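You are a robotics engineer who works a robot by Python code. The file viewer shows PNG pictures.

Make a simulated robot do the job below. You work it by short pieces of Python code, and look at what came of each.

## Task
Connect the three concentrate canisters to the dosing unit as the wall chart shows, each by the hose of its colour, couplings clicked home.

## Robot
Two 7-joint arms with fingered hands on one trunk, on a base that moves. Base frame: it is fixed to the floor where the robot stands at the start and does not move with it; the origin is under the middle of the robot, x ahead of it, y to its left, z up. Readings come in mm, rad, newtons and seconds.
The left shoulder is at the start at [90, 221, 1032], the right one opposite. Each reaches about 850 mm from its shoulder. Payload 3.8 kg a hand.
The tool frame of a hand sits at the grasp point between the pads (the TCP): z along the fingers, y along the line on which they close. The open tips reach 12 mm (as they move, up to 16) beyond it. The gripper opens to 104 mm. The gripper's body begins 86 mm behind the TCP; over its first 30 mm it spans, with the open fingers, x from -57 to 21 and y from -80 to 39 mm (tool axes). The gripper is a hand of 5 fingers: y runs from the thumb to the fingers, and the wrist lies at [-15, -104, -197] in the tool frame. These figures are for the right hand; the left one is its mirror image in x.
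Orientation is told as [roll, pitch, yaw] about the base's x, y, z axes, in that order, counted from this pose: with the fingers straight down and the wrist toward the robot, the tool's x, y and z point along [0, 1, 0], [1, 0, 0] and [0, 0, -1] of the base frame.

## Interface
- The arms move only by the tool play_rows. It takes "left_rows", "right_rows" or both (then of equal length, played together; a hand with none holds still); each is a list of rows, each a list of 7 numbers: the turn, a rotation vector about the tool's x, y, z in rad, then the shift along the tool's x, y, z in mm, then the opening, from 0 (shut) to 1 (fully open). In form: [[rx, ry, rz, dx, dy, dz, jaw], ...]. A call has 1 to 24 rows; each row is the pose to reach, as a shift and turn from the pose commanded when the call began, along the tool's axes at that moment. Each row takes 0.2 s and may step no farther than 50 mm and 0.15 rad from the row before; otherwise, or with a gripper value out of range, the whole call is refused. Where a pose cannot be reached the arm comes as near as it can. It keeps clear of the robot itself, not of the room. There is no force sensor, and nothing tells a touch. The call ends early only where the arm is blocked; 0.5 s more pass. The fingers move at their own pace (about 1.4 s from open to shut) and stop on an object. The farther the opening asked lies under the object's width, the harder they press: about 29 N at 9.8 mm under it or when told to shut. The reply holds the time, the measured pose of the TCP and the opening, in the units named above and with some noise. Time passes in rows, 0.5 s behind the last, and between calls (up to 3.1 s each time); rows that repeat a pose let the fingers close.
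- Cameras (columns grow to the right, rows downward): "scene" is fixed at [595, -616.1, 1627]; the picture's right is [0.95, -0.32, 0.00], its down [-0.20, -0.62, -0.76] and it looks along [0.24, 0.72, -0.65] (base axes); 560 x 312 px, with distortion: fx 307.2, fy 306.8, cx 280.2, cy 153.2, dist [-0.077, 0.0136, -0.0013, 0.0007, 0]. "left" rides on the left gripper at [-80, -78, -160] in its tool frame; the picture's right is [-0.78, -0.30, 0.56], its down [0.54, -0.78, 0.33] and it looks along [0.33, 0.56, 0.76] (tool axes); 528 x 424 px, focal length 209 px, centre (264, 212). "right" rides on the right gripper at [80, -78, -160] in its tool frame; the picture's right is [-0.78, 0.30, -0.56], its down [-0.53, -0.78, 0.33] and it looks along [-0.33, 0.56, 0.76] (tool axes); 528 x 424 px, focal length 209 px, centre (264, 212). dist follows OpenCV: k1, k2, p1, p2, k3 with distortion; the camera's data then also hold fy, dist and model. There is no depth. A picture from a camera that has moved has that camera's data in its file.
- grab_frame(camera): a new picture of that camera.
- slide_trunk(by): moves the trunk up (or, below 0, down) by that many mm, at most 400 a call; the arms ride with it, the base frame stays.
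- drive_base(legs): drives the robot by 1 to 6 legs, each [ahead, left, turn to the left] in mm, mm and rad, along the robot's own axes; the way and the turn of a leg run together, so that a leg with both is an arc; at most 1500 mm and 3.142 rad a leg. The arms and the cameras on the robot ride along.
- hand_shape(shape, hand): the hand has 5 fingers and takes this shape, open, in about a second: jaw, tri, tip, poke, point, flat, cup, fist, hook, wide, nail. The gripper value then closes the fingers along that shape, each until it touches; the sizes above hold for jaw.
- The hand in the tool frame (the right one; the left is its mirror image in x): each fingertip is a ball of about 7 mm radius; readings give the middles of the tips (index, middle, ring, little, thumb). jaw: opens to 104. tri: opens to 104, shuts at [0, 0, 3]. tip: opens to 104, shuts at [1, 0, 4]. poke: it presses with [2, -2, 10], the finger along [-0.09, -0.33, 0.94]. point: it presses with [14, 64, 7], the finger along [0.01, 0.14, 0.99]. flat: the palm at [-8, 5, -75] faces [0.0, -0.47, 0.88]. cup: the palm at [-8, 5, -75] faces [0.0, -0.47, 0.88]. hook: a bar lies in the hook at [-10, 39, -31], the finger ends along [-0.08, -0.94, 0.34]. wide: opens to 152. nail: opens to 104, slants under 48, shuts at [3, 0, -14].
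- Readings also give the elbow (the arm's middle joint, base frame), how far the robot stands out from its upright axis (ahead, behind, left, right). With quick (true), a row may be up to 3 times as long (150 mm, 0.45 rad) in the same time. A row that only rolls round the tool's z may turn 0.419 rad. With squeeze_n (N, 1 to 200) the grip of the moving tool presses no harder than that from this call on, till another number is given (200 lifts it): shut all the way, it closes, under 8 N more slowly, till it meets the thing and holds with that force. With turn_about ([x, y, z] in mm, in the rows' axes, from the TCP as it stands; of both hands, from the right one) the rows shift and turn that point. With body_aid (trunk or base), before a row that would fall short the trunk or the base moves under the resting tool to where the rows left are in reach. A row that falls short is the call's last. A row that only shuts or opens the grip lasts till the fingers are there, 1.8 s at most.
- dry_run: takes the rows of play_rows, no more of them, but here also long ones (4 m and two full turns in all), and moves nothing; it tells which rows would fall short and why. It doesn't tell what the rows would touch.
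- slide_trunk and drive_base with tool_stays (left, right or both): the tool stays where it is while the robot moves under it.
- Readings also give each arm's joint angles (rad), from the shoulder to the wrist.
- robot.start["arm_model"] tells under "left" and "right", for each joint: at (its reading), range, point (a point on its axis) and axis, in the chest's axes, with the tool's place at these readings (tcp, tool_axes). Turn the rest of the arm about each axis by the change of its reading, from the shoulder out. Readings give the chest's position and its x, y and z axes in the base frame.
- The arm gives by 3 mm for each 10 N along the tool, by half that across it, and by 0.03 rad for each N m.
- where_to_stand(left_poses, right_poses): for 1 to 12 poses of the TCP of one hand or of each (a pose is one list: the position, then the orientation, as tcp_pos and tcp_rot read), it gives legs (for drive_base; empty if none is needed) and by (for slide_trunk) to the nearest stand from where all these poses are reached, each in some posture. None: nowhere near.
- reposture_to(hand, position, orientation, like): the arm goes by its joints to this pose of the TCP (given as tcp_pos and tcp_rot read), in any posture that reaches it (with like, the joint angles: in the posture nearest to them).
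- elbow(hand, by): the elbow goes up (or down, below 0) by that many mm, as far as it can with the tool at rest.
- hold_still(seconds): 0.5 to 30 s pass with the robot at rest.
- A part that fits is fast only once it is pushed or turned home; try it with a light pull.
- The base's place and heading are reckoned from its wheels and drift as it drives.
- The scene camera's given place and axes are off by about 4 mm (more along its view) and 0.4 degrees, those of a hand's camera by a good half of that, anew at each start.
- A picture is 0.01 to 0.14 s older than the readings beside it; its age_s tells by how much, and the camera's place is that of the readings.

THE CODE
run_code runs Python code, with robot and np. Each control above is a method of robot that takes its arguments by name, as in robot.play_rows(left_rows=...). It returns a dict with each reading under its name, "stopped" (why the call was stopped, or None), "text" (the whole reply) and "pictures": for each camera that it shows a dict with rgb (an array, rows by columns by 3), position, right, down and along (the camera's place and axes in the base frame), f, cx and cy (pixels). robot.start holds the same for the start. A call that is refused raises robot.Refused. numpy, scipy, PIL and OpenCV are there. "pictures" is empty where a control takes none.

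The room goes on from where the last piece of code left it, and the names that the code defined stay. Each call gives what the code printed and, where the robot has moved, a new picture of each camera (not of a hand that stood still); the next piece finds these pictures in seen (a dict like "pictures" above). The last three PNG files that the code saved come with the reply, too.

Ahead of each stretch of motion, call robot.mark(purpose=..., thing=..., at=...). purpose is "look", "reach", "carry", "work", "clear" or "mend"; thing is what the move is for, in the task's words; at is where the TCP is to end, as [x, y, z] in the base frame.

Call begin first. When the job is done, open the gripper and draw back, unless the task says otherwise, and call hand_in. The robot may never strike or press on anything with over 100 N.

Request:
begin()

```text
The code runs in /workdir/runs/start0.
time_s: 0.0
left_tcp_pos: [425.0, 375.0, 1048.4]
left_tcp_rot: [-0.003, 0.0, 0.0]
left_gripper_width: 103.7
left_shape: jaw
left_fingertips: [[-5.8, 58.9, 2.8], [11.2, 59.7, 3.0], [28.0, 59.9, -0.1], [42.9, 57.4, -19.3], [0.2, -58.5, 1.7]]
left_joint angles: [0.452, 1.447, 0.628, 2.119, 1.553, -1.752, 0.482]
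left_elbow: [115.7, 513.0, 1019.8]
right_tcp_pos: [616.8, -51.9, 1003.1]
right_tcp_rot: [0.001, 0.0, 0.001]
right_gripper_width: 103.7
right_shape: jaw
right_fingertips: [[6.0, 58.1, 2.8], [-11.0, 58.6, 3.7], [-28.2, 59.4, -0.7], [-42.6, 56.9, -18.9], [-0.2, -59.4, 0.8]]
right_joint angles: [1.888, 0.447, -1.121, 1.58, -2.122, 1.707, -2.175]
right_elbow: [364.3, -320.6, 1055.5]
trunk travel left (down, up): [-125.0, 331.0]
robot x, y, heading: [-2.1, 0.9, 0.004]
stands out: [693.0, 316.0, 581.0, 399.0]
chest position: [52.1, 0.0, 1044.3]
chest axes: [[0.9593, 0.0, -0.2825], [0.0, 1.0, -0.0001], [0.2825, 0.0001, 0.9593]]
at 0 s; pictures: scene, right, left
```

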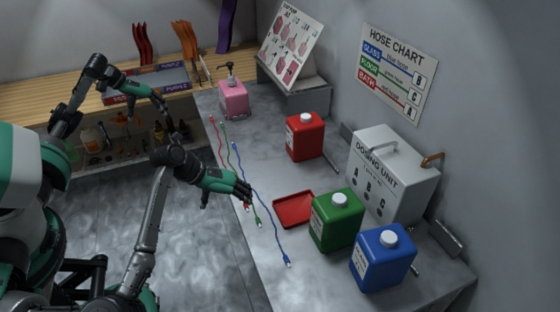

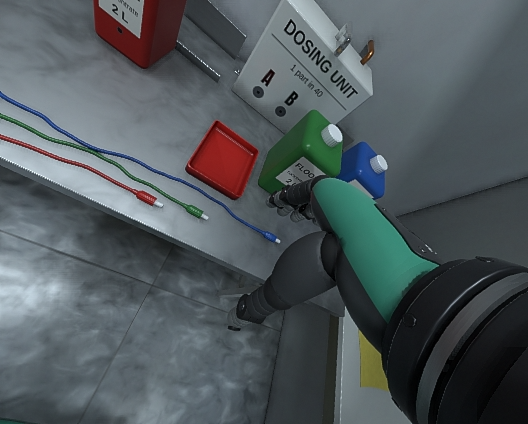

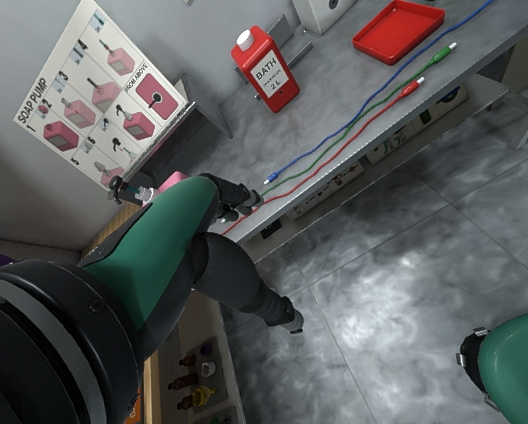

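```python
from PIL import Image
import os
print(os.getcwd())
S=robot.start
for k,v in S.items():
    if k not in('pictures','text'): print(k,v)
for k,p in S['pictures'].items():
    print(k,{a:(b if a!='rgb' else b.shape) for a,b in p.items()})
def up(rgb,name,box=None,s=3):
    im=Image.fromarray(rgb)
    if box: im=im.crop(box)
    im=im.resize((int(im.width*s),int(im.height*s)),Image.LANCZOS); im.save(name)
up(S['pictures']['scene']['rgb'],'a.png',(180,0,500,312),4)
up(S['pictures']['right']['rgb'],'b.png',(0,0,420,300),3)
up(S['pictures']['left']['rgb'],'c.png',(150,0,528,260),3.5)
```

```text
/workdir/runs/start0
stopped None
time_s 0.0
left_tcp_pos [425.0, 375.0, 1048.4]
left_tcp_rot [-0.003, 0.0, 0.0]
left_gripper_width 103.7
left_shape jaw
left_fingertips [[-5.8, 58.9, 2.8], [11.2, 59.7, 3.0], [28.0, 59.9, -0.1], [42.9, 57.4, -19.3], [0.2, -58.5, 1.7]]
left_joint angles [0.452, 1.447, 0.628, 2.119, 1.553, -1.752, 0.482]
left_elbow [115.7, 513.0, 1019.8]
right_tcp_pos [616.8, -51.9, 1003.1]
right_tcp_rot [0.001, 0.0, 0.001]
right_gripper_width 103.7
right_shape jaw
right_fingertips [[6.0, 58.1, 2.8], [-11.0, 58.6, 3.7], [-28.2, 59.4, -0.7], [-42.6, 56.9, -18.9], [-0.2, -59.4, 0.8]]
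right_joint angles [1.888, 0.447, -1.121, 1.58, -2.122, 1.707, -2.175]
right_elbow [364.3, -320.6, 1055.5]
trunk travel left (down, up) [-125.0, 331.0]
robot x, y, heading [-2.1, 0.9, 0.004]
stands out [693.0, 316.0, 581.0, 399.0]
chest position [52.1, 0.0, 1044.3]
chest axes [[0.9593, 0.0, -0.2825], [0.0, 1.0, -0.0001], [0.2825, 0.0001, 0.9593]]
arm_model {'left': {'at': [0.45187, 1.44705, 0.62902, 2.11918, 1.55264, -1.75179, 0.48084], 'range': [[-1.15192, 2.96706], [-0.40143, 2.56563], [-2.56563, 2.56563], [0.03491, 2.51327], [-2.86234, 2.86234], [-2.00713, 2.00713], [-3.00197, 3.00197]], 'point': [[39.6, 152.0, 0.2], [39.6, 221.0, 0.2], [44.3, 307.9, -9.5], [69.3, 512.9, -6.2], [117.3, 491.3, 89.3], [200.9, 389.7, 269.4], [245.1, 389.7, 236.6]], 'axis': [[0.0, -1.0, -0.0001], [0.8995, 0.0, 0.4369], [-0.0539, -0.9924, 0.1109], [0.8798, -0.0998, -0.4647], [-0.3749, 0.4554, -0.8075], [-0.2761, -0.8863, -0.3717], [-0.803, 0.0003, 0.596]], 'slides': [False, False, False, False, False, False, False], 'tcp': [356.8, 374.7, 109.7], 'tool_axes': [[0.0005, 1.0, 0.0003], [0.9592, -0.0006, 0.2827], [0.2827, 0.0001, -0.9592]]}, 'right': {'at': [1.88775, 0.44611, -1.1205, 1.57952, -2.12249, 1.70728, -2.17398], 'range': [[-1.15192, 2.96706], [-0.40143, 2.56563], [-2.56563, 2.56563], [0.03491, 2.51327], [-2.86234, 2.86234], [-2.00713, 2.00713], [-3.00197, 3.00197]], 'point': [[39.6, -152.2, 0.2], [39.6, -221.2, 0.2], [114.7, -259.0, 24.8], [296.8, -323.2, 98.2], [345.9, -250.1, 162.5], [396.3, -68.1, 281.2], [440.5, -68.1, 248.4]], 'axis': [[0.0, -1.0, -0.0001], [0.312, 0.0001, -0.9501], [0.8571, -0.4315, 0.2814], [-0.4593, -0.3927, 0.7968], [0.2258, 0.8159, 0.5323], [-0.491, 0.5672, -0.6612], [0.8029, 0.0, -0.5962]], 'slides': [False, False, False, False, False, False, False], 'tcp':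 [552.2, -53.1, 121.5], 'tool_axes': [[0.0, 1.0, 0.0], [0.9593, 0.0, 0.2824], [0.2824, 0.0, -0.9593]]}}
scene {'position': array([ 595. , -616.1, 1627. ]), 'right': array([ 0.9491, -0.3151,  0.    ]), 'down': array([-0.205 , -0.6175, -0.7594]), 'along': array([ 0.2393,  0.7207, -0.6506]), 'f': 307.2, 'cx': 280.2, 'cy': 153.2, 'fy': 306.8, 'dist': array([-0.077 ,  0.0136, -0.0013,  0.0007,  0.    ]), 'model': 'radial', 'age_s': 0.069, 'rgb': (312, 560, 3)}
right {'position': array([ 538.2,   27.5, 1162.8]), 'right': array([ 0.2958, -0.7756,  0.5576]), 'down': array([-0.7773, -0.5348, -0.3314]), 'along': array([ 0.5553, -0.3353, -0.7611]), 'f': 209.2, 'cx': 264.0, 'cy': 212.0, 'age_s': 0.033, 'rgb': (424, 528, 3)}
left {'position': array([ 347. ,  295.5, 1206.7]), 'right': array([-0.2964, -0.7757, -0.5572]), 'down': array([-0.7766,  0.5353, -0.3321]), 'along': array([ 0.5559,  0.3342, -0.7611]), 'f': 209.2, 'cx': 264.0, 'cy': 212.0, 'age_s': 0.016, 'rgb': (424, 528, 3)}
at 0 s; pictures: a.png, b.png, c.png
```

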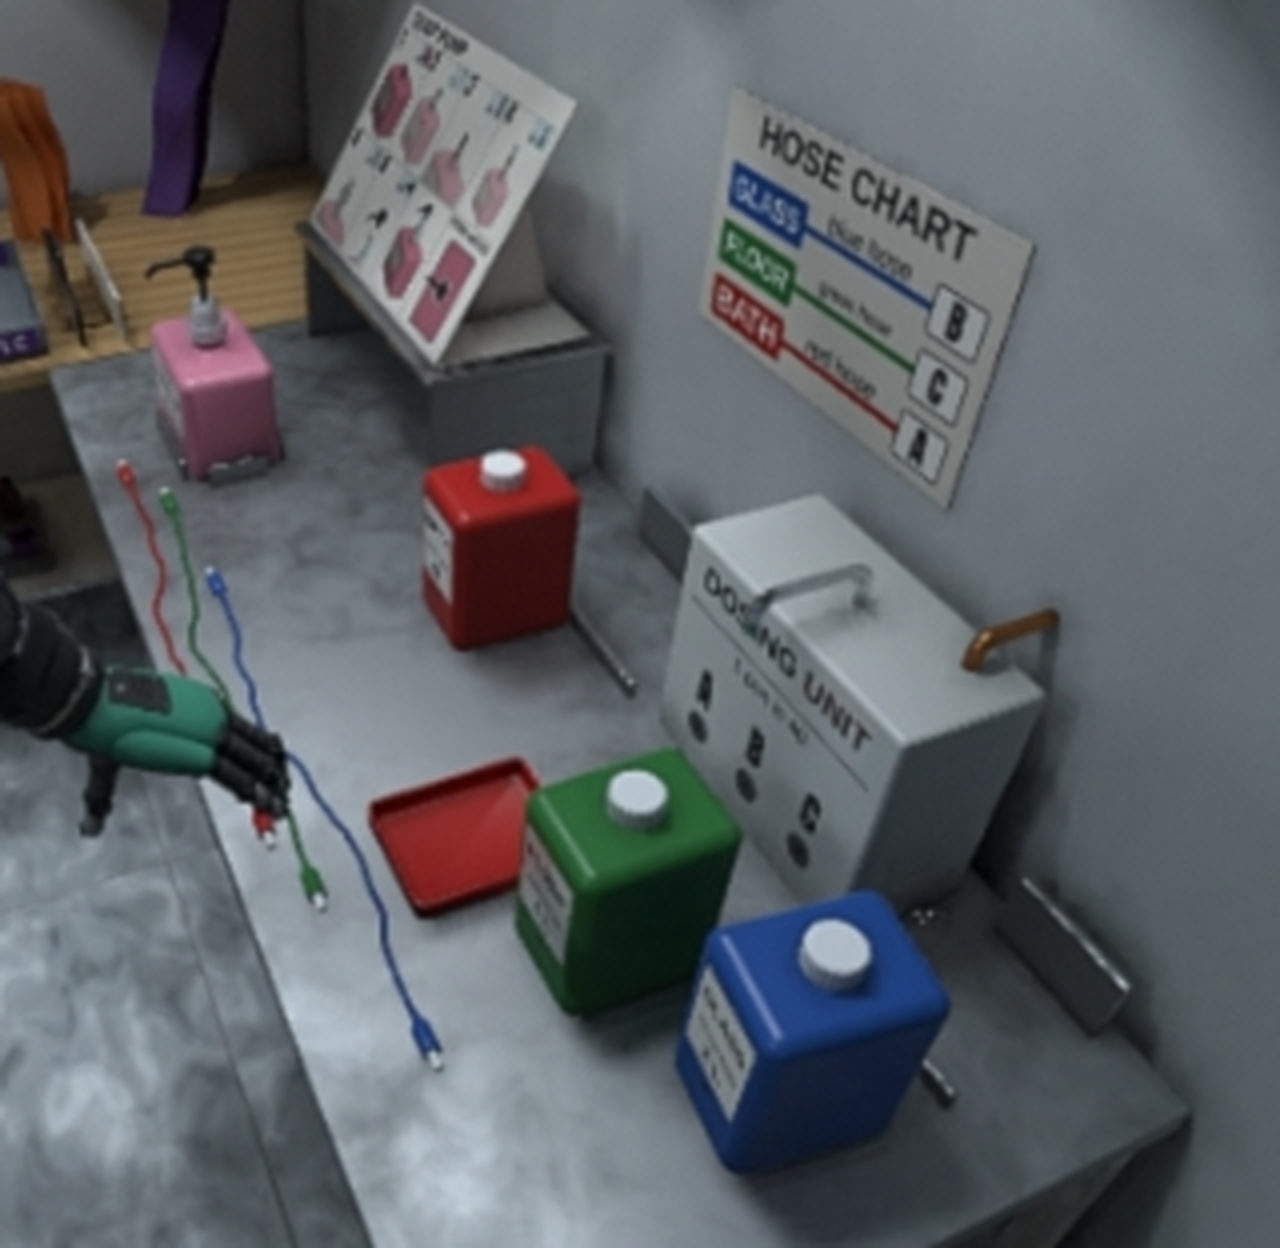

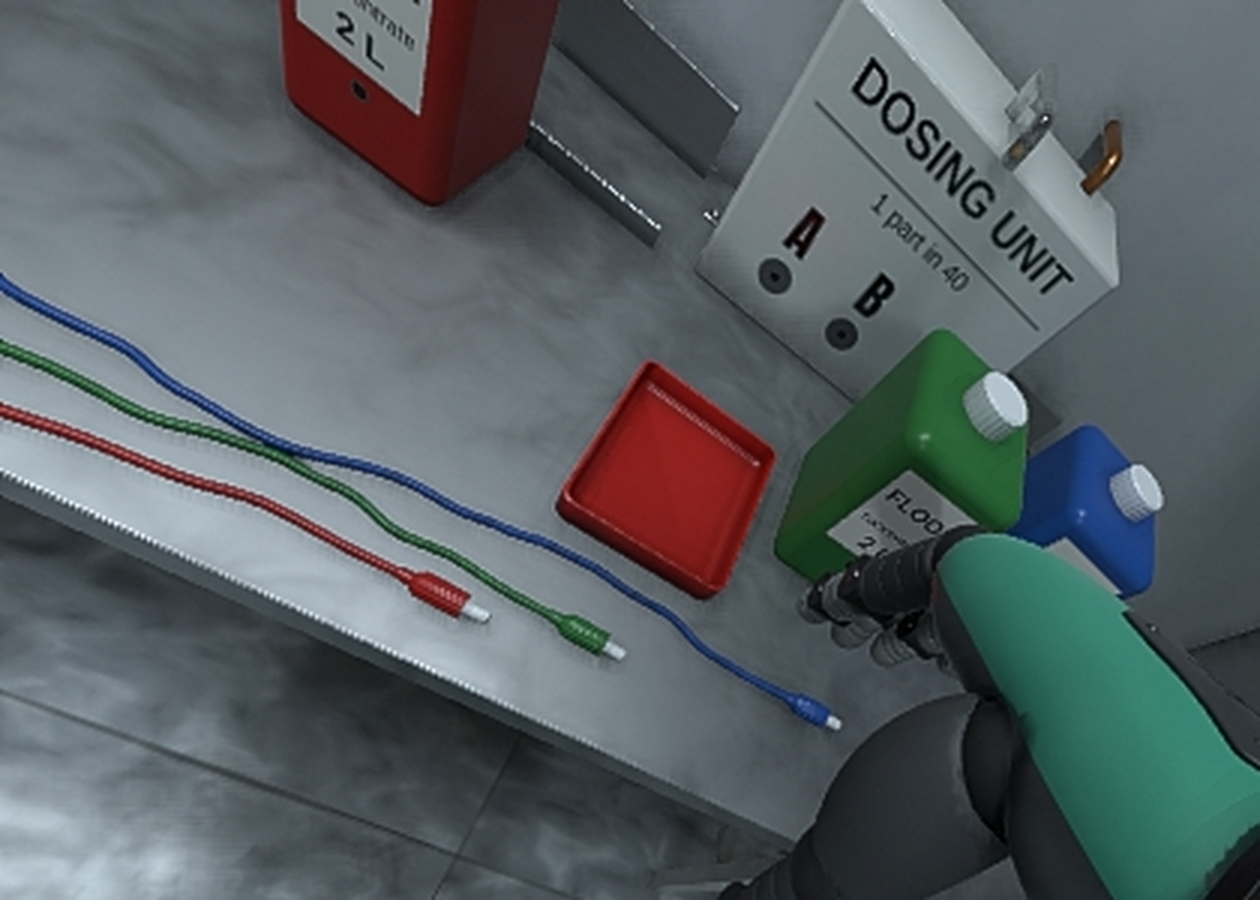

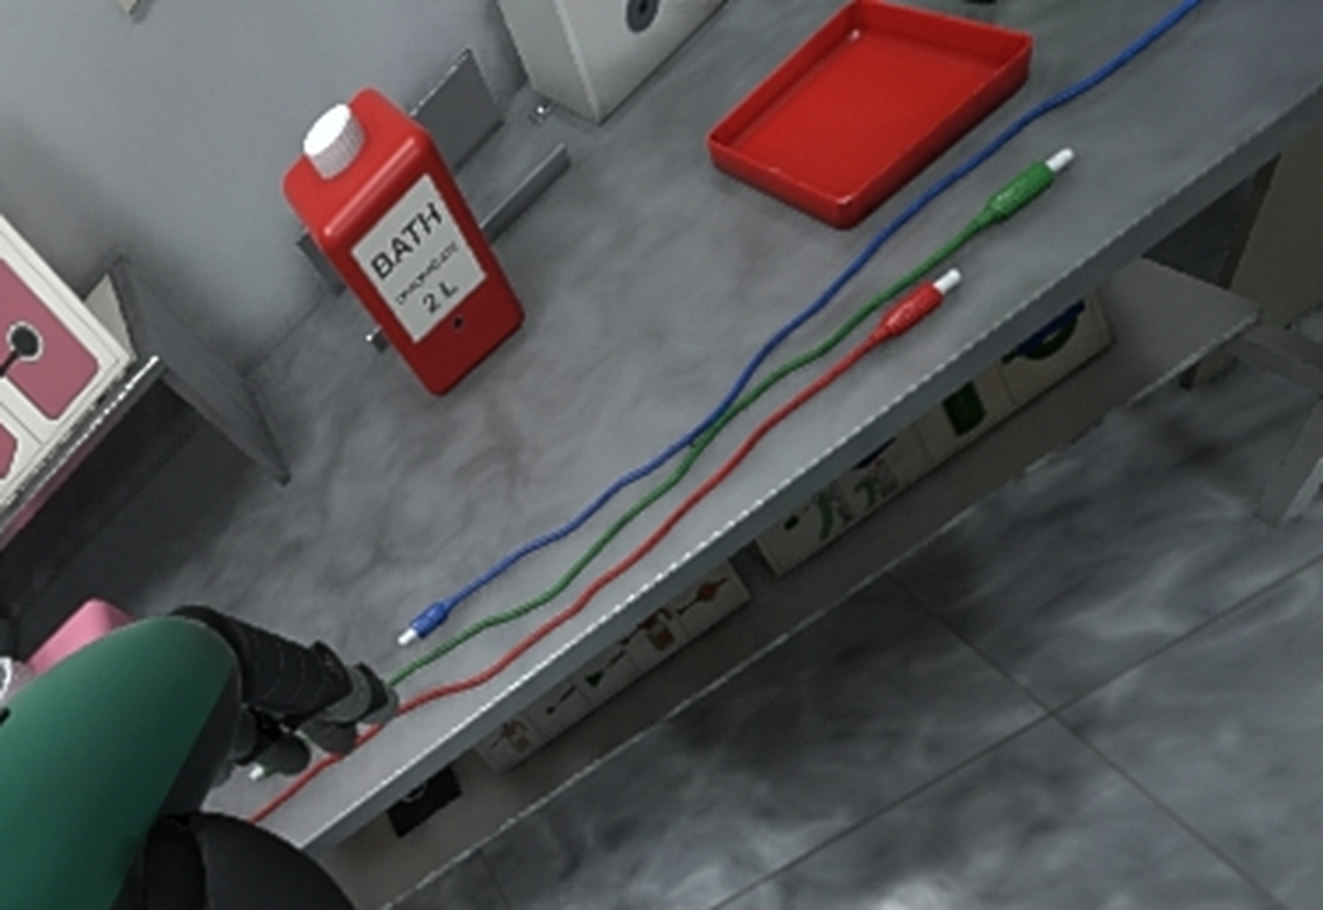

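```python
import cv2
from scipy.spatial.transform import Rotation as Rot
from PIL import ImageDraw
np.set_printoptions(precision=1,suppress=True,linewidth=160)
def grab(cam,n=4):
    ps=[robot.grab_frame(camera=cam)['pictures'][cam] for _ in range(n)]
    p=dict(ps[-1]); p['rgb']=np.mean([q['rgb'].astype(float) for q in ps],0).round().astype(np.uint8)
    for k in('position','right','down','along'): p[k]=np.mean([q[k] for q in ps],0)
    return p
def camR(p):
    M=np.array([p['right'],p['down'],p['along']],float).T
    U,_,V=np.linalg.svd(M); return U@V
def Kof(p): return np.array([[p['f'],0,p['cx']],[0,p.get('fy',p['f']),p['cy']],[0,0,1]],float)
def ray(p,uv):
    d=p.get('dist',np.zeros(5))
    n=cv2.undistortPoints(np.array([[uv]],float),Kof(p),np.array(d,float))[0,0]
    v=camR(p)@np.array([n[0],n[1],1]); return np.array(p['position'],float),v/np.linalg.norm(v)
def proj(p,X):
    X=np.atleast_2d(np.array(X,float)); c=(X-p['position'])@camR(p)
    uv,_=cv2.projectPoints(c,np.zeros(3),np.zeros(3),Kof(p),np.array(p.get('dist',np.zeros(5)),float))
    return uv[:,0].squeeze()
def onz(p,uv,z):
    o,v=ray(p,uv); return o+v*(z-o[2])/v[2]
def onplane(p,uv,P,n):
    o,v=ray(p,uv); return o+v*np.dot(np.array(P)-o,n)/np.dot(v,n)
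def tri(*obs):
    A=np.zeros((3,3));b=np.zeros(3)
    for p,uv in obs:
        o,v=ray(p,uv);M=np.eye(3)-np.outer(v,v);A+=M;b+=M@o
    X=np.linalg.solve(A,b)
    return X,[np.round(proj(p,X)-np.array(uv),1).tolist() for p,uv in obs]
def zoom(p,name,box,s=8,pts=None,step=10,gain=1.0):
    rgb=p['rgb'] if isinstance(p,dict) else p
    if gain!=1: rgb=(255*(rgb/255.)**(1/gain)).astype(np.uint8)
    im=Image.fromarray(rgb).crop(box); im=im.resize((int(im.width*s),int(im.height*s)),Image.BICUBIC)
    d=ImageDraw.Draw(im)
    for u in range((box[0]//step+1)*step,box[2],step):
        x=(u-box[0]+.5)*s; d.line([x,0,x,8],fill=(255,255,0)); d.text((x+2,8),str(u),fill=(255,255,0))
    for v in range((box[1]//step+1)*step,box[3],step):
        y=(v-box[1]+.5)*s; d.line([0,y,8,y],fill=(255,255,0)); d.text((10,y-5),str(v),fill=(255,255,0))
    for u in range((box[0]//step+1)*step,box[2],step):
        for v in range((box[1]//step+1)*step,box[3],step):
            x=(u-box[0]+.5)*s;y=(v-box[1]+.5)*s; d.point([(x,y),(x+1,y),(x,y+1),(x+1,y+1)],fill=(255,255,0))
    if pts is not None:
        for q in np.atleast_2d(pts):
            x=(q[0]-box[0]+.5)*s;y=(q[1]-box[1]+.5)*s; d.line([x-4,y,x+4,y],fill=(255,0,255)); d.line([x,y-4,x,y+4],fill=(255,0,255))
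    if name: im.save(name)
    return im
P0={c:grab(c,8) for c in('scene','right','left')}
zoom(P0['scene'],'a.png',(230,100,480,300),5.5,gain=1.3)
zoom(P0['right'],'b.png',(80,0,400,260),4.5,gain=1.3)
zoom(P0['left'],'c.png',(210,0,510,240),4.5,gain=1.3)
```

```text
at 0 s; pictures: a.png, b.png, c.png
```

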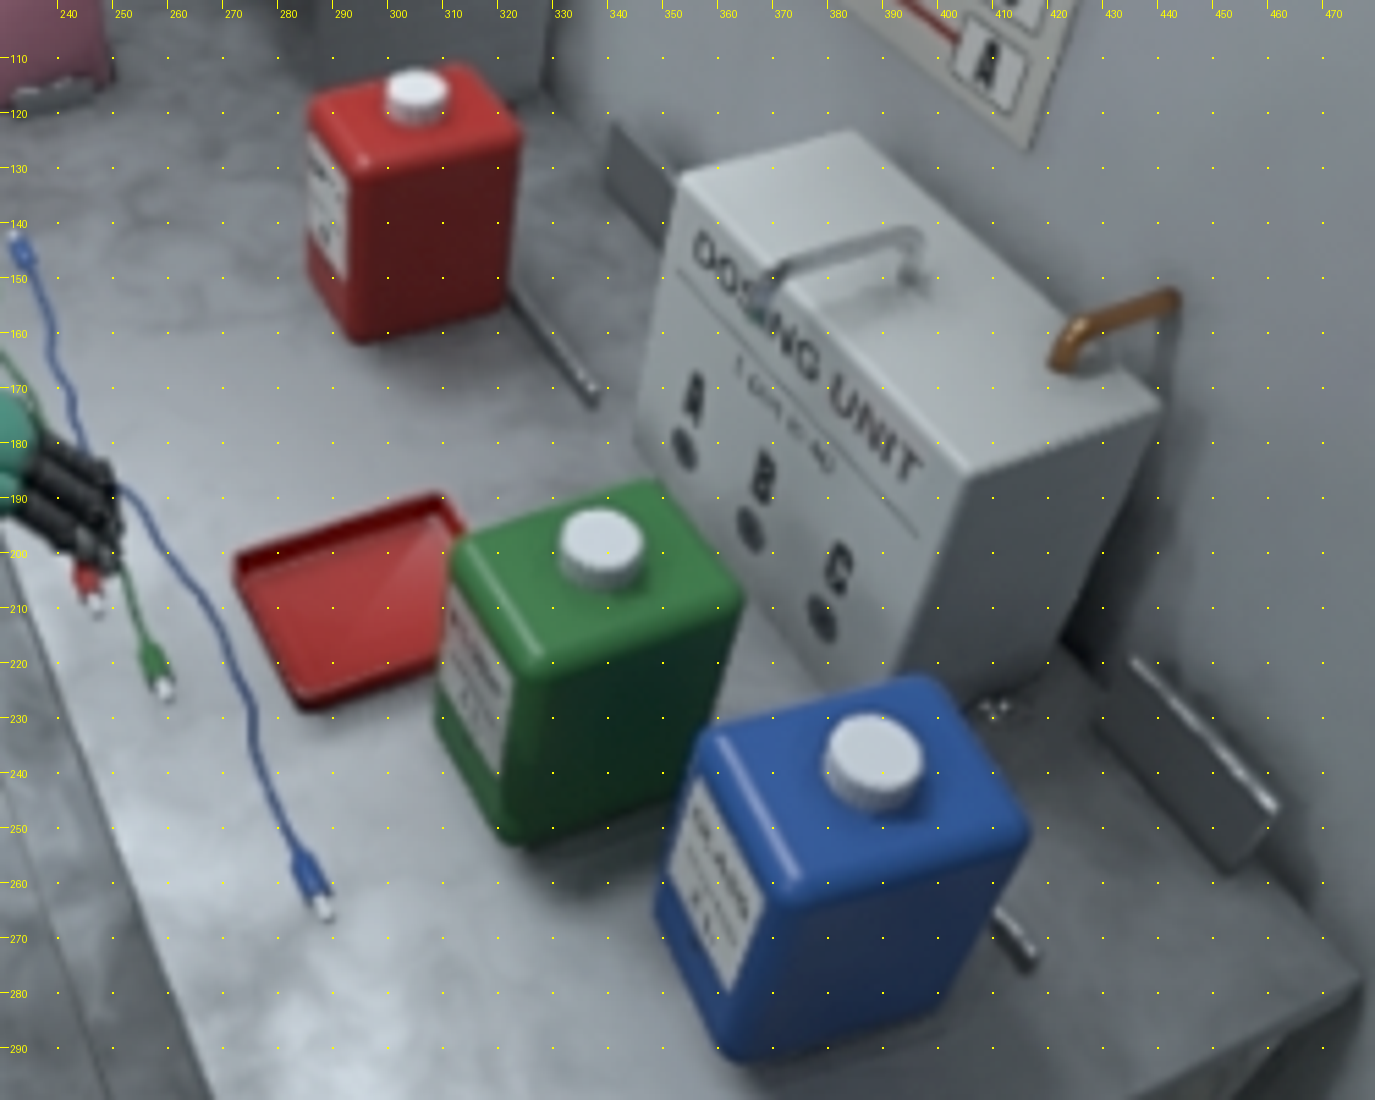

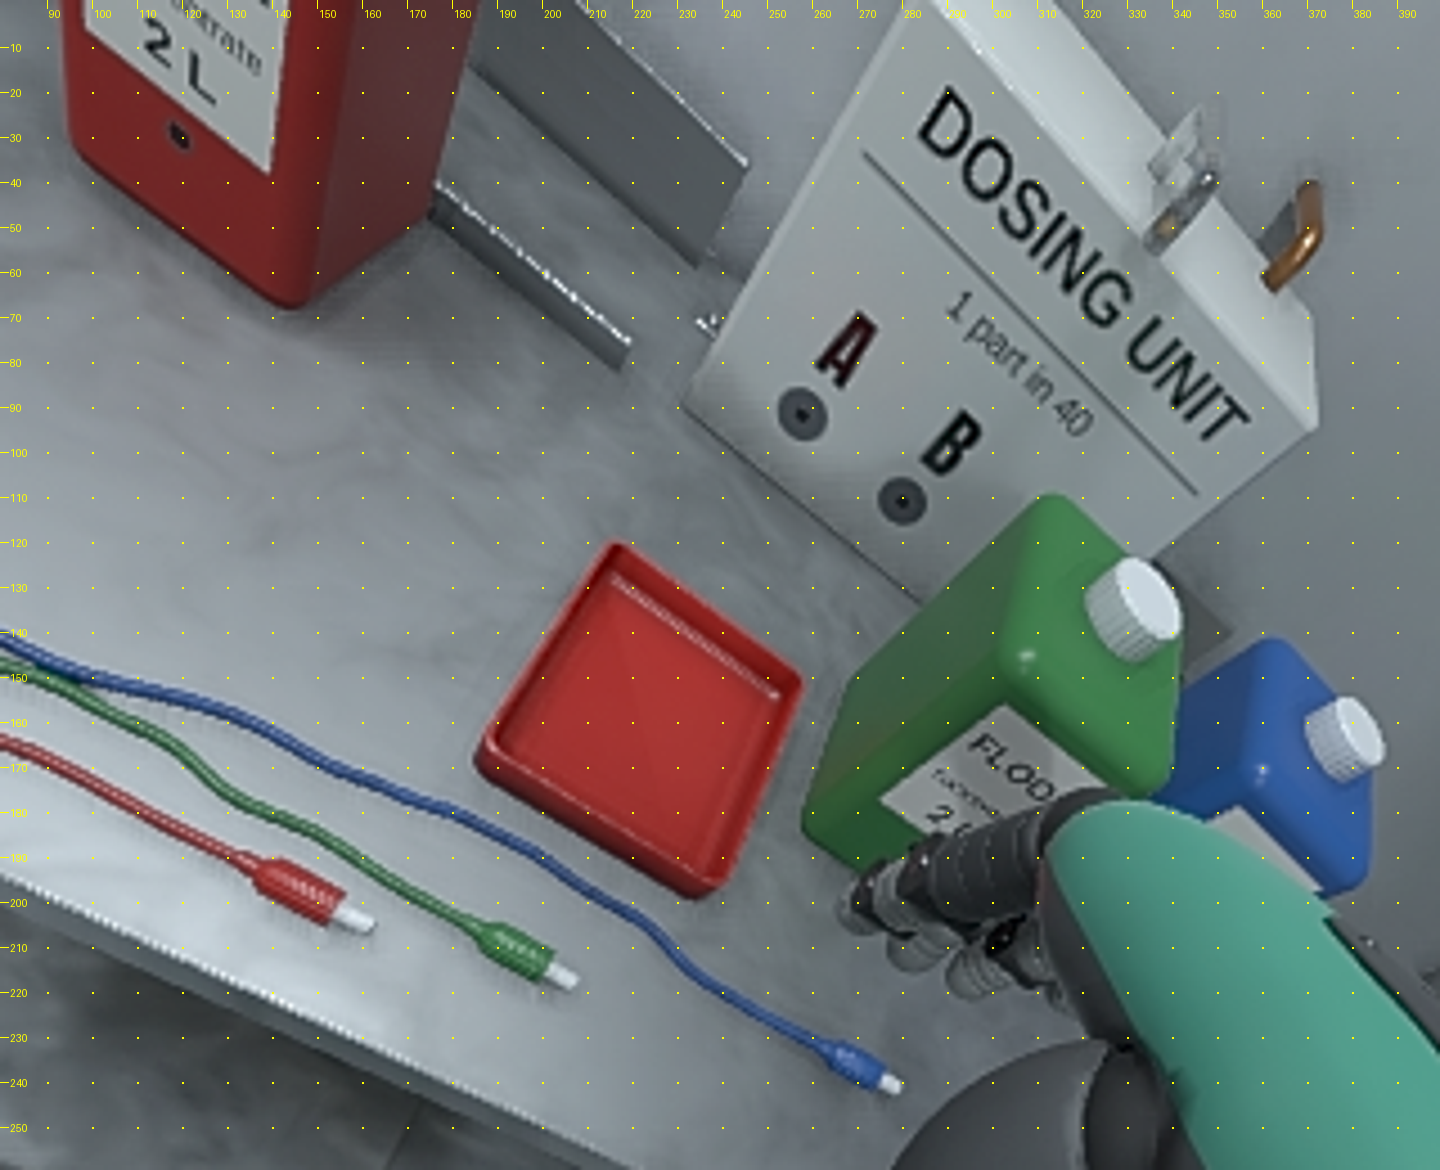

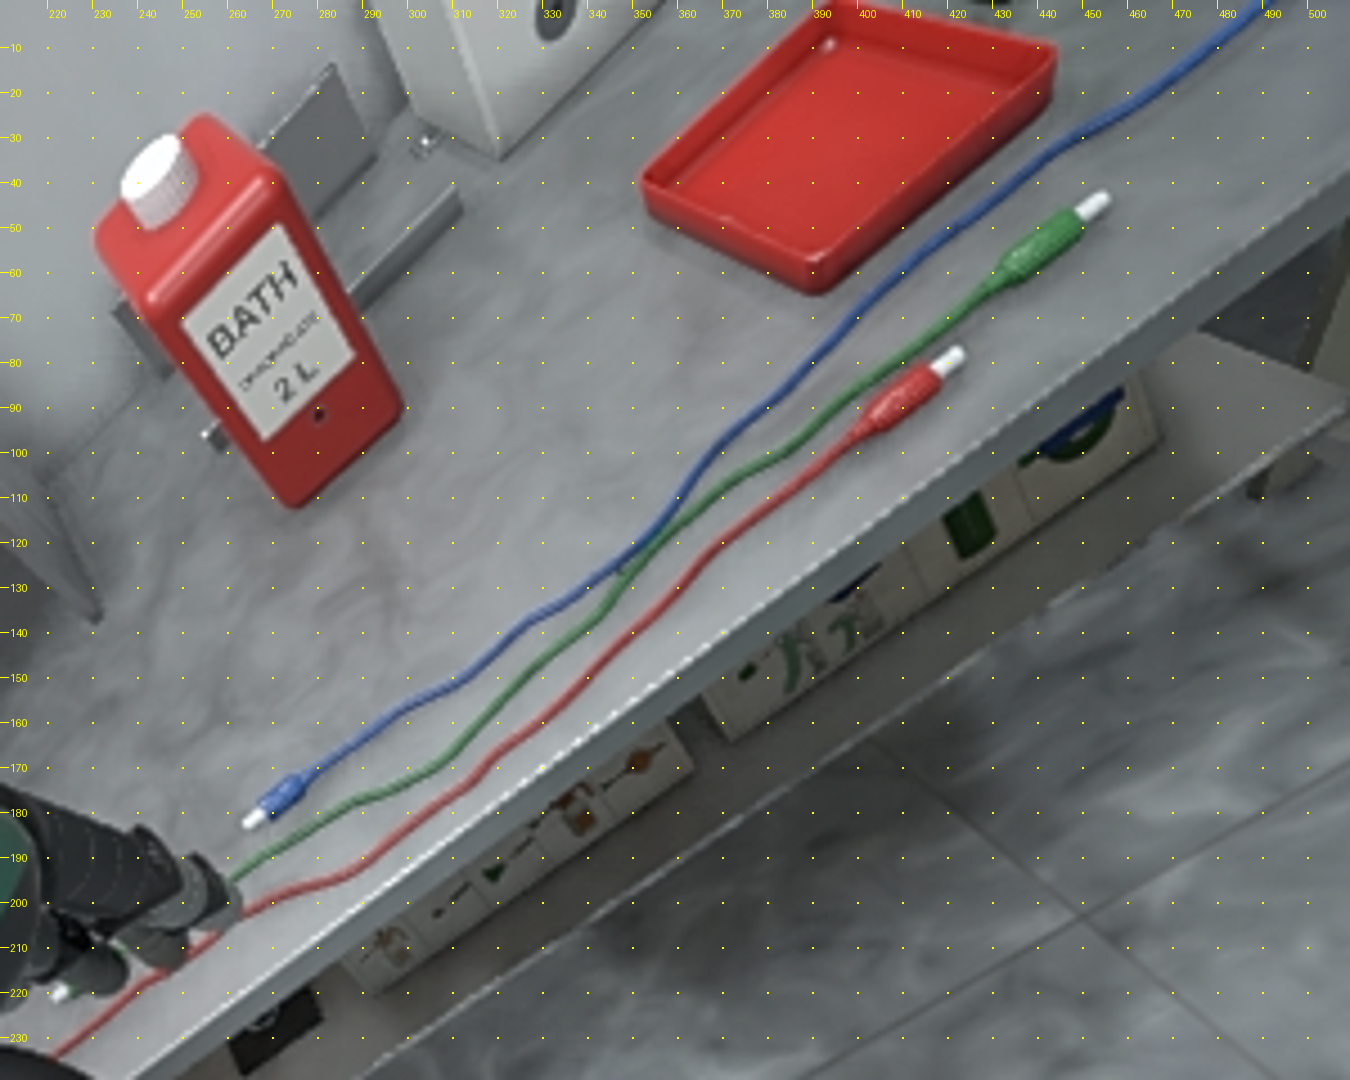

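```python
s,r,l=P0['scene'],P0['right'],P0['left']
def Z(box,sc): return lambda x,y:(box[0]+x/sc-.5,box[1]+y/sc-.5)
zs=Z((230,100),5.5); zr=Z((80,0),4.5); zl=Z((210,0),4.5)
T={
'red tip':((s,zs(97,610)),(r,zr(372,926)),(l,zl(961,353))),
'green tip':((s,zs(166,694)),(r,zr(575,982)),(l,zl(1107,198))),
'blue tip':((s,zs(326,915)),(r,zr(899,1088))),
'blue tipL':((s,zs(12,233)),(l,zl(246,825))),
'A':((s,zs(684,450)),(r,zr(802,414))),
'B':((s,zs(751,530)),(r,zr(902,501))),
'redsock':((r,zr(179,136)),(l,zl(318,414))),
'unit bl':((s,zs(635,440)),(r,zr(682,402)),(l,zl(500,157))),
'unit tr':((s,zs(970,474)),(r,zr(1316,428))),
'rail end':((s,zs(595,388)),(r,zr(629,343)),(l,zl(457,187))),
'red cap':((s,zs(417,89)),(l,zl(152,165))),
'green cap':((s,zs(601,538)),(r,zr(1148,598))),
'blue cap':((s,zs(874,752)),(r,zr(1359,731))),
'red label br':((s,zs(346,277)),(r,zr(268,174)),(l,zl(355,354))),
'red label bl':((r,zr(84,26)),(l,zl(264,441))),
'green label tl':((s,zs(452,587)),(r,zr(1005,704))),
'blue label tl':((s,zs(697,783)),(r,zr(1242,808))),
}
for k,o in T.items(): print(k,*tri(*o))
zoom(s,'a.png',(190,90,300,200),10,gain=1.3)
zoom(l,'b.png',(180,150,300,260),10,gain=1.3)
```

```text
red tip [694.   47.6 801.8] [[-0.8, 0.6], [1.1, -0.5], [-1.5, 0.1]]
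green tip [716.9 -28.  802.7] [[-1.0, 0.9], [0.7, -0.3], [-2.2, -0.0]]
blue tip [ 760.4 -191.2  803.1] [[-0.6, 0.6], [0.2, -1.0]]
blue tipL [724.7 442.5 798. ] [[0.1, -0.3], [0.5, 0.2]]
A [1085.    25.4  840.2] [[-0.0, 0.1], [0.0, -0.1]]
B [1090.3  -50.5  840.6] [[-0.1, 0.3], [0.1, -0.4]]
redsock [919.9 275.1 846.5] [[0.1, -1.2], [0.5, 0.4]]
unit bl [1084.7   82.5  795.5] [[-0.3, -0.1], [1.2, -0.0], [-0.2, 1.0]]
unit tr [1097.9 -185.  1022.9] [[-0.1, 0.3], [0.1, -0.4]]
rail end [1069.4  120.1  812.1] [[-0.5, 0.6], [1.3, -0.1], [-0.9, 0.6]]
red cap [990.6 274.7 983.7] [[0.0, -0.3], [0.5, 0.3]]
green cap [ 926.3 -132.3  981.5] [[-0.1, 0.4], [0.1, -0.6]]
blue cap [ 985.6 -288.4  982.1] [[-0.2, 0.5], [0.2, -0.5]]
red label br [927.5 241.3 855.7] [[-0.6, 0.3], [2.2, -0.5], [-0.4, 0.9]]
red label bl [919.6 310.3 858.1] [[0.1, -1.2], [0.5, 0.4]]
green label tl [ 860.1 -104.8  938.9] [[0.0, -0.1], [-0.0, 0.1]]
blue label tl [ 922.5 -253.7  941.3] [[0.0, -0.0], [-0.0, 0.0]]
at 0 s; pictures: a.png, b.png
```

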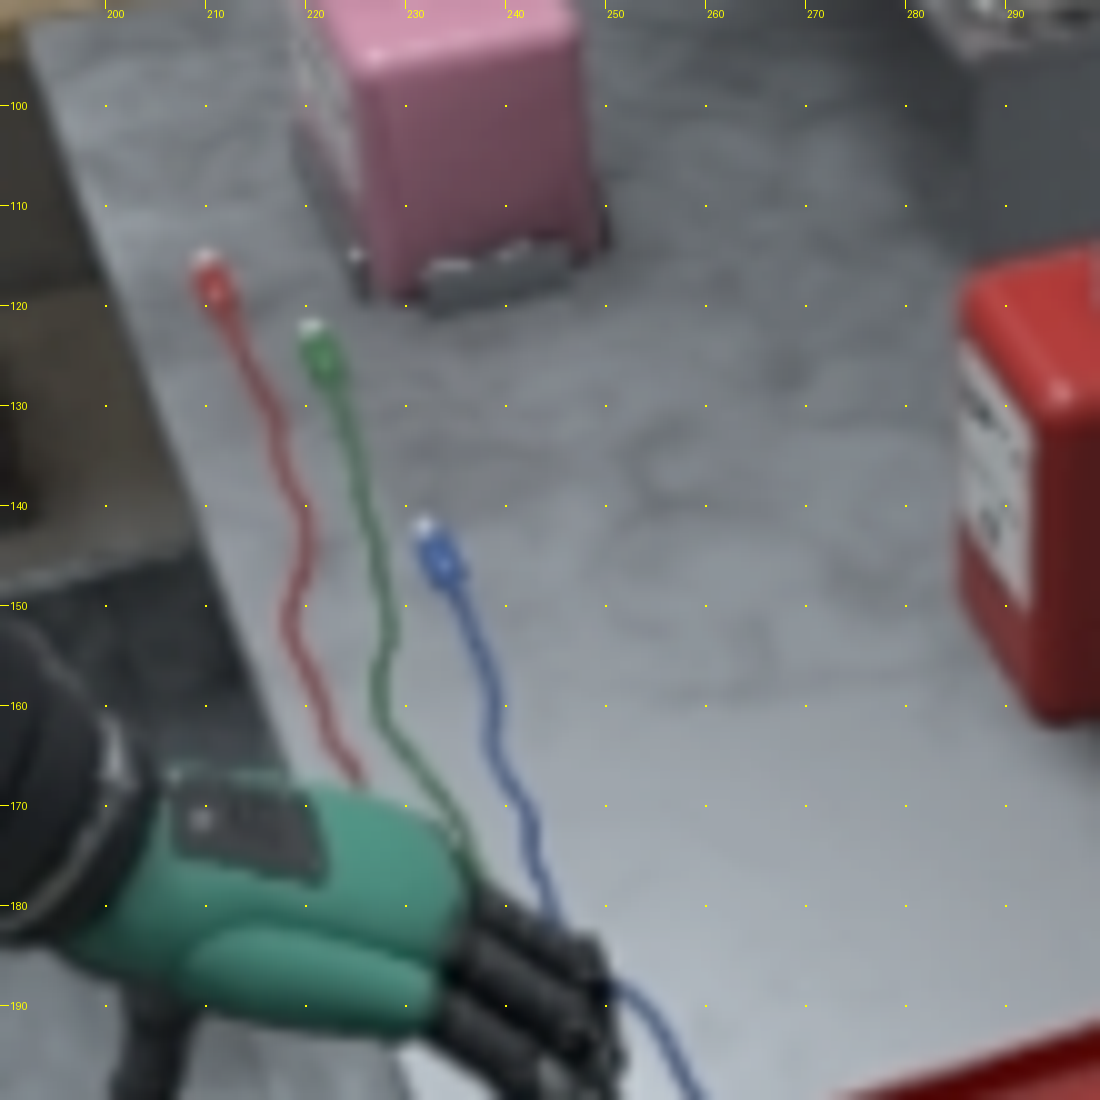

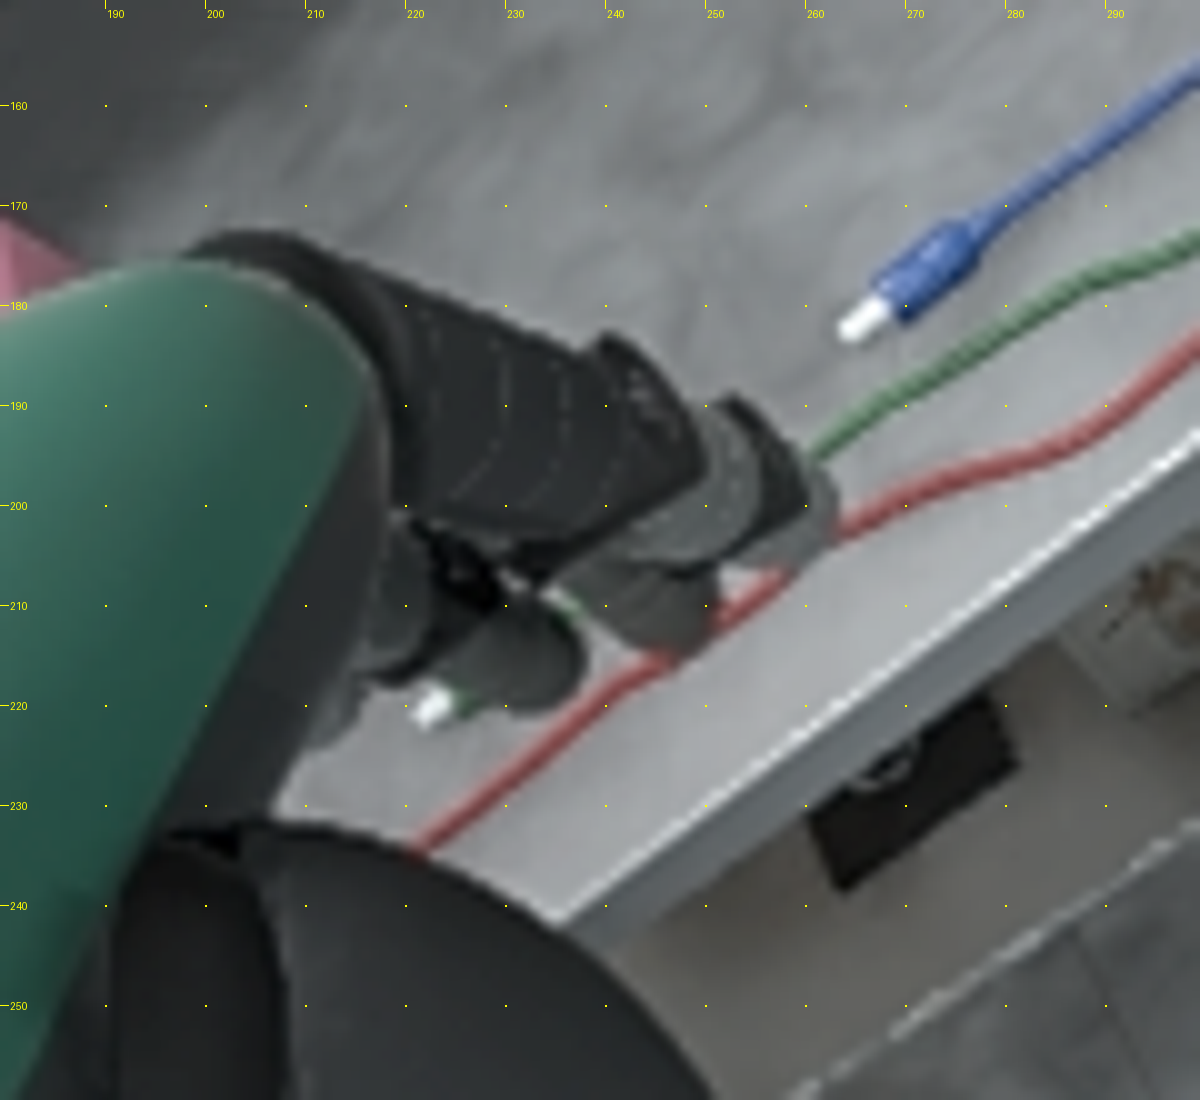

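```python
def ortho(p,z,x0,x1,y0,y1,res=1.0,name=None,grid=50,gain=1.3):
    xs=np.arange(x1,x0,-res); ys=np.arange(y1,y0,-res)
    X,Y=np.meshgrid(xs,ys,indexing='ij')
    W=np.stack([X,Y,np.full_like(X,z,dtype=float)],-1).reshape(-1,3)
    uv=proj(p,W).reshape(X.shape+(2,)).astype(np.float32)
    c=((W-p['position'])@camR(p)).reshape(X.shape+(3,))
    bad=(c[...,2]<=0)|(np.hypot(c[...,0],c[...,1])>1.8*c[...,2]); uv[bad]=-10
    im=cv2.remap(p['rgb'],uv[...,0],uv[...,1],cv2.INTER_CUBIC)
    im=Image.fromarray((255*(im/255.)**(1/gain)).astype(np.uint8)); d=ImageDraw.Draw(im)
    for x in range(int(np.ceil(x0/grid))*grid,int(x1),grid):
        d.text((2,(x1-x)/res-5),str(x),fill=(255,255,0))
        for y in range(int(np.ceil(y0/grid))*grid,int(y1),grid):
            u,v=(y1-y)/res,(x1-x)/res; d.line([u-2,v,u+2,v],fill=(255,255,0));d.line([u,v-2,u,v+2],fill=(255,255,0))
    for y in range(int(np.ceil(y0/grid))*grid,int(y1),grid): d.text(((y1-y)/res-8,2),str(y),fill=(255,255,0))
    if name: im.save(name)
    return im
ortho(s,797,580,1300,-500,850,1,'a.png');ortho(r,797,580,1300,-500,850,1,'b.png');ortho(l,797,580,1300,-500,850,1,'c.png')
print(tri((s,zs(822,620)),(s,zs(822,620.1))) if 0 else onplane(s,zs(822,620),[1090.3,-50.5,840],[1,0.05,0]))
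```

```text
[1094.1 -126.4  842.1]
at 0 s; pictures: a.png, b.png, c.png
```

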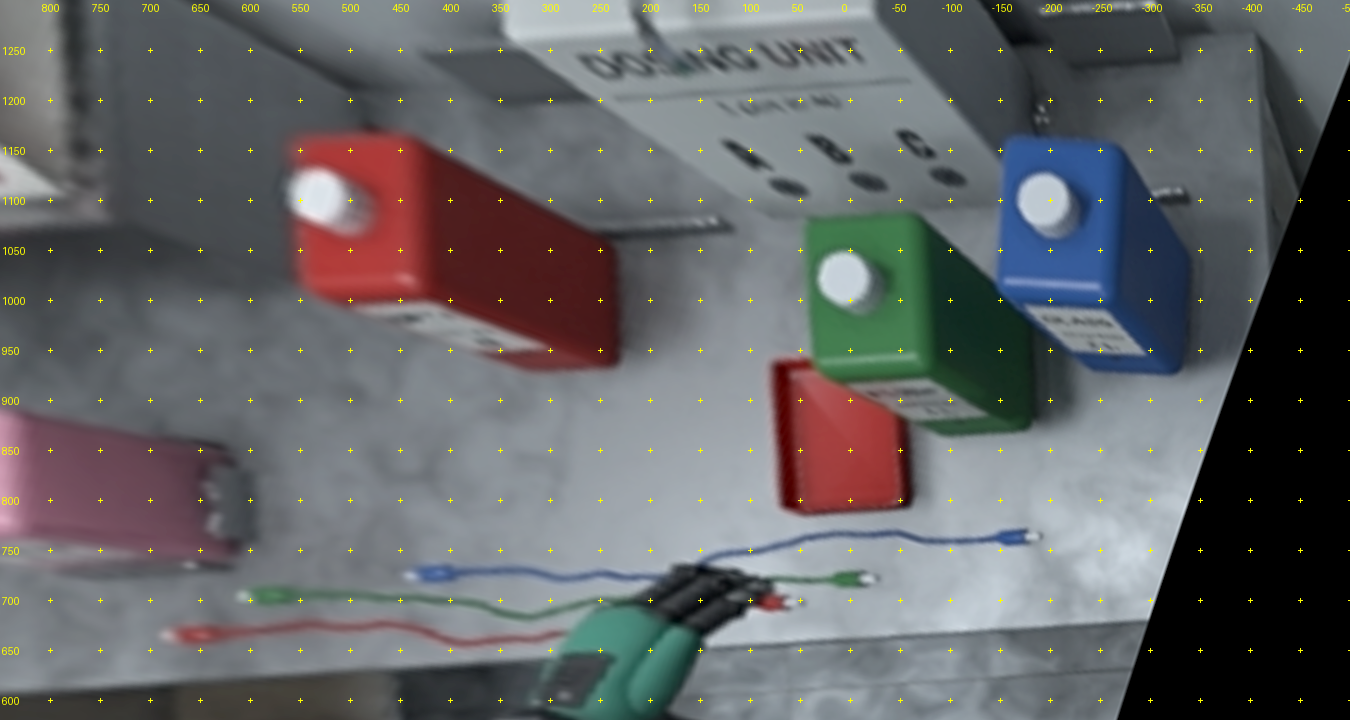

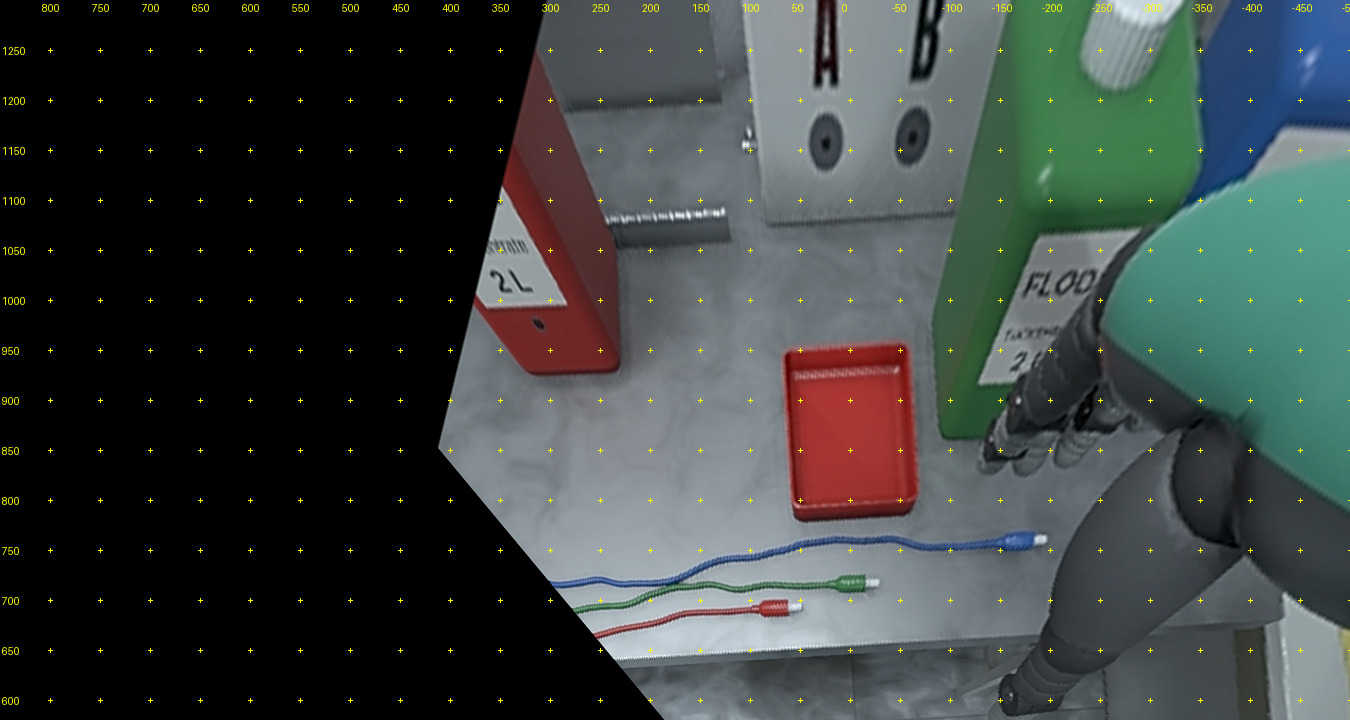

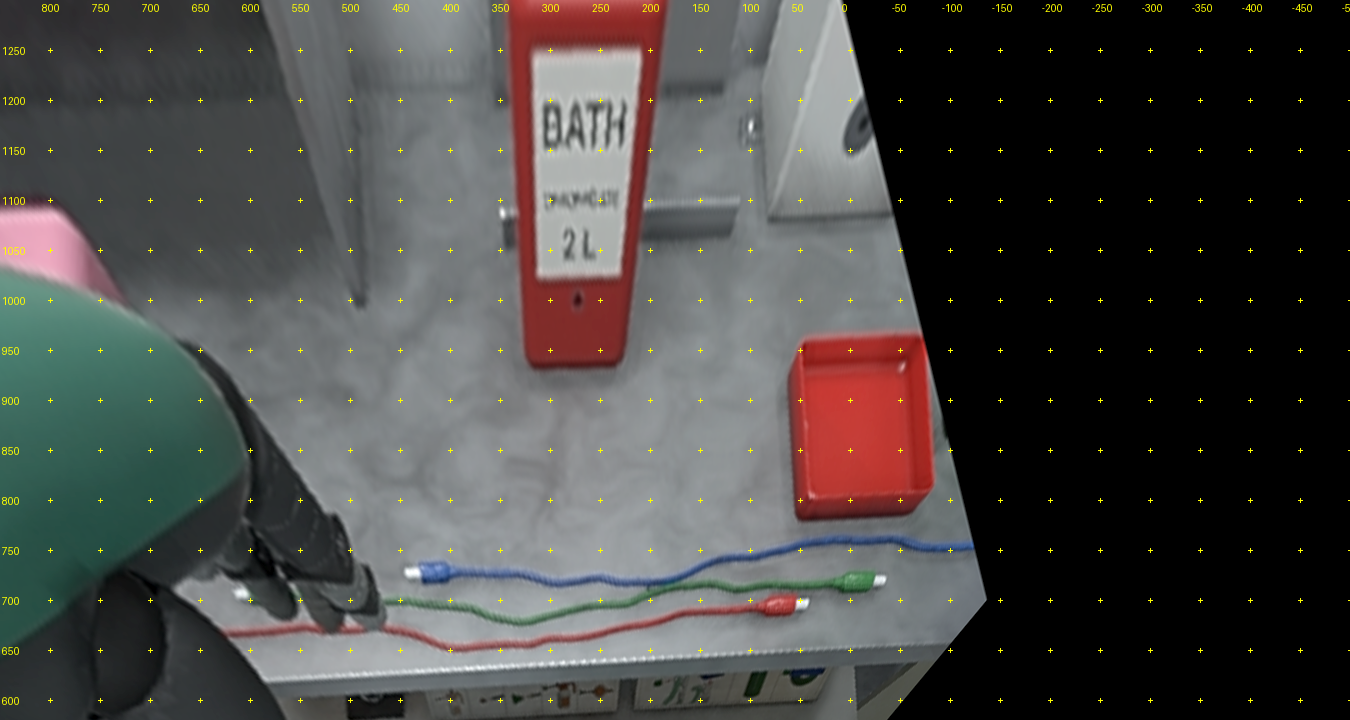

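```python
zoom(s,'a.png',(0,40,280,312),4.5,gain=1.8,step=20)
zoom(r,'b.png',(200,180,528,424),4,gain=1.8,step=20)
im1=ortho(r,803,670,780,-60,120,0.15,grid=10); im2=ortho(l,803,670,780,-60,120,0.15,grid=10)
im=Image.new('RGB',(im1.width,im1.height*2)); im.paste(im1,(0,0)); im.paste(im2,(0,im1.height)); im.save('c.png')
print('spout tip',*tri((s,zs(757,312)),(r,zr(1157,243))))
print('spout bend',*tri((s,zs(777,268)),(r,zr(1208,180))))
print('unit tl',onplane(s,zs(680,178),[1090.3,-50.5,840],[1,0.055,0]))
```

```text
spout tip [1051.6  -53.9 1033.4] [[-0.0, 0.4], [0.1, -0.7]]
spout bend [1058.9  -52.7 1059.9] [[-0.0, 0.7], [0.3, -1.4]]
unit tl [1082.9   84.2 1019.3]
at 0 s; pictures: a.png, b.png, c.png
```

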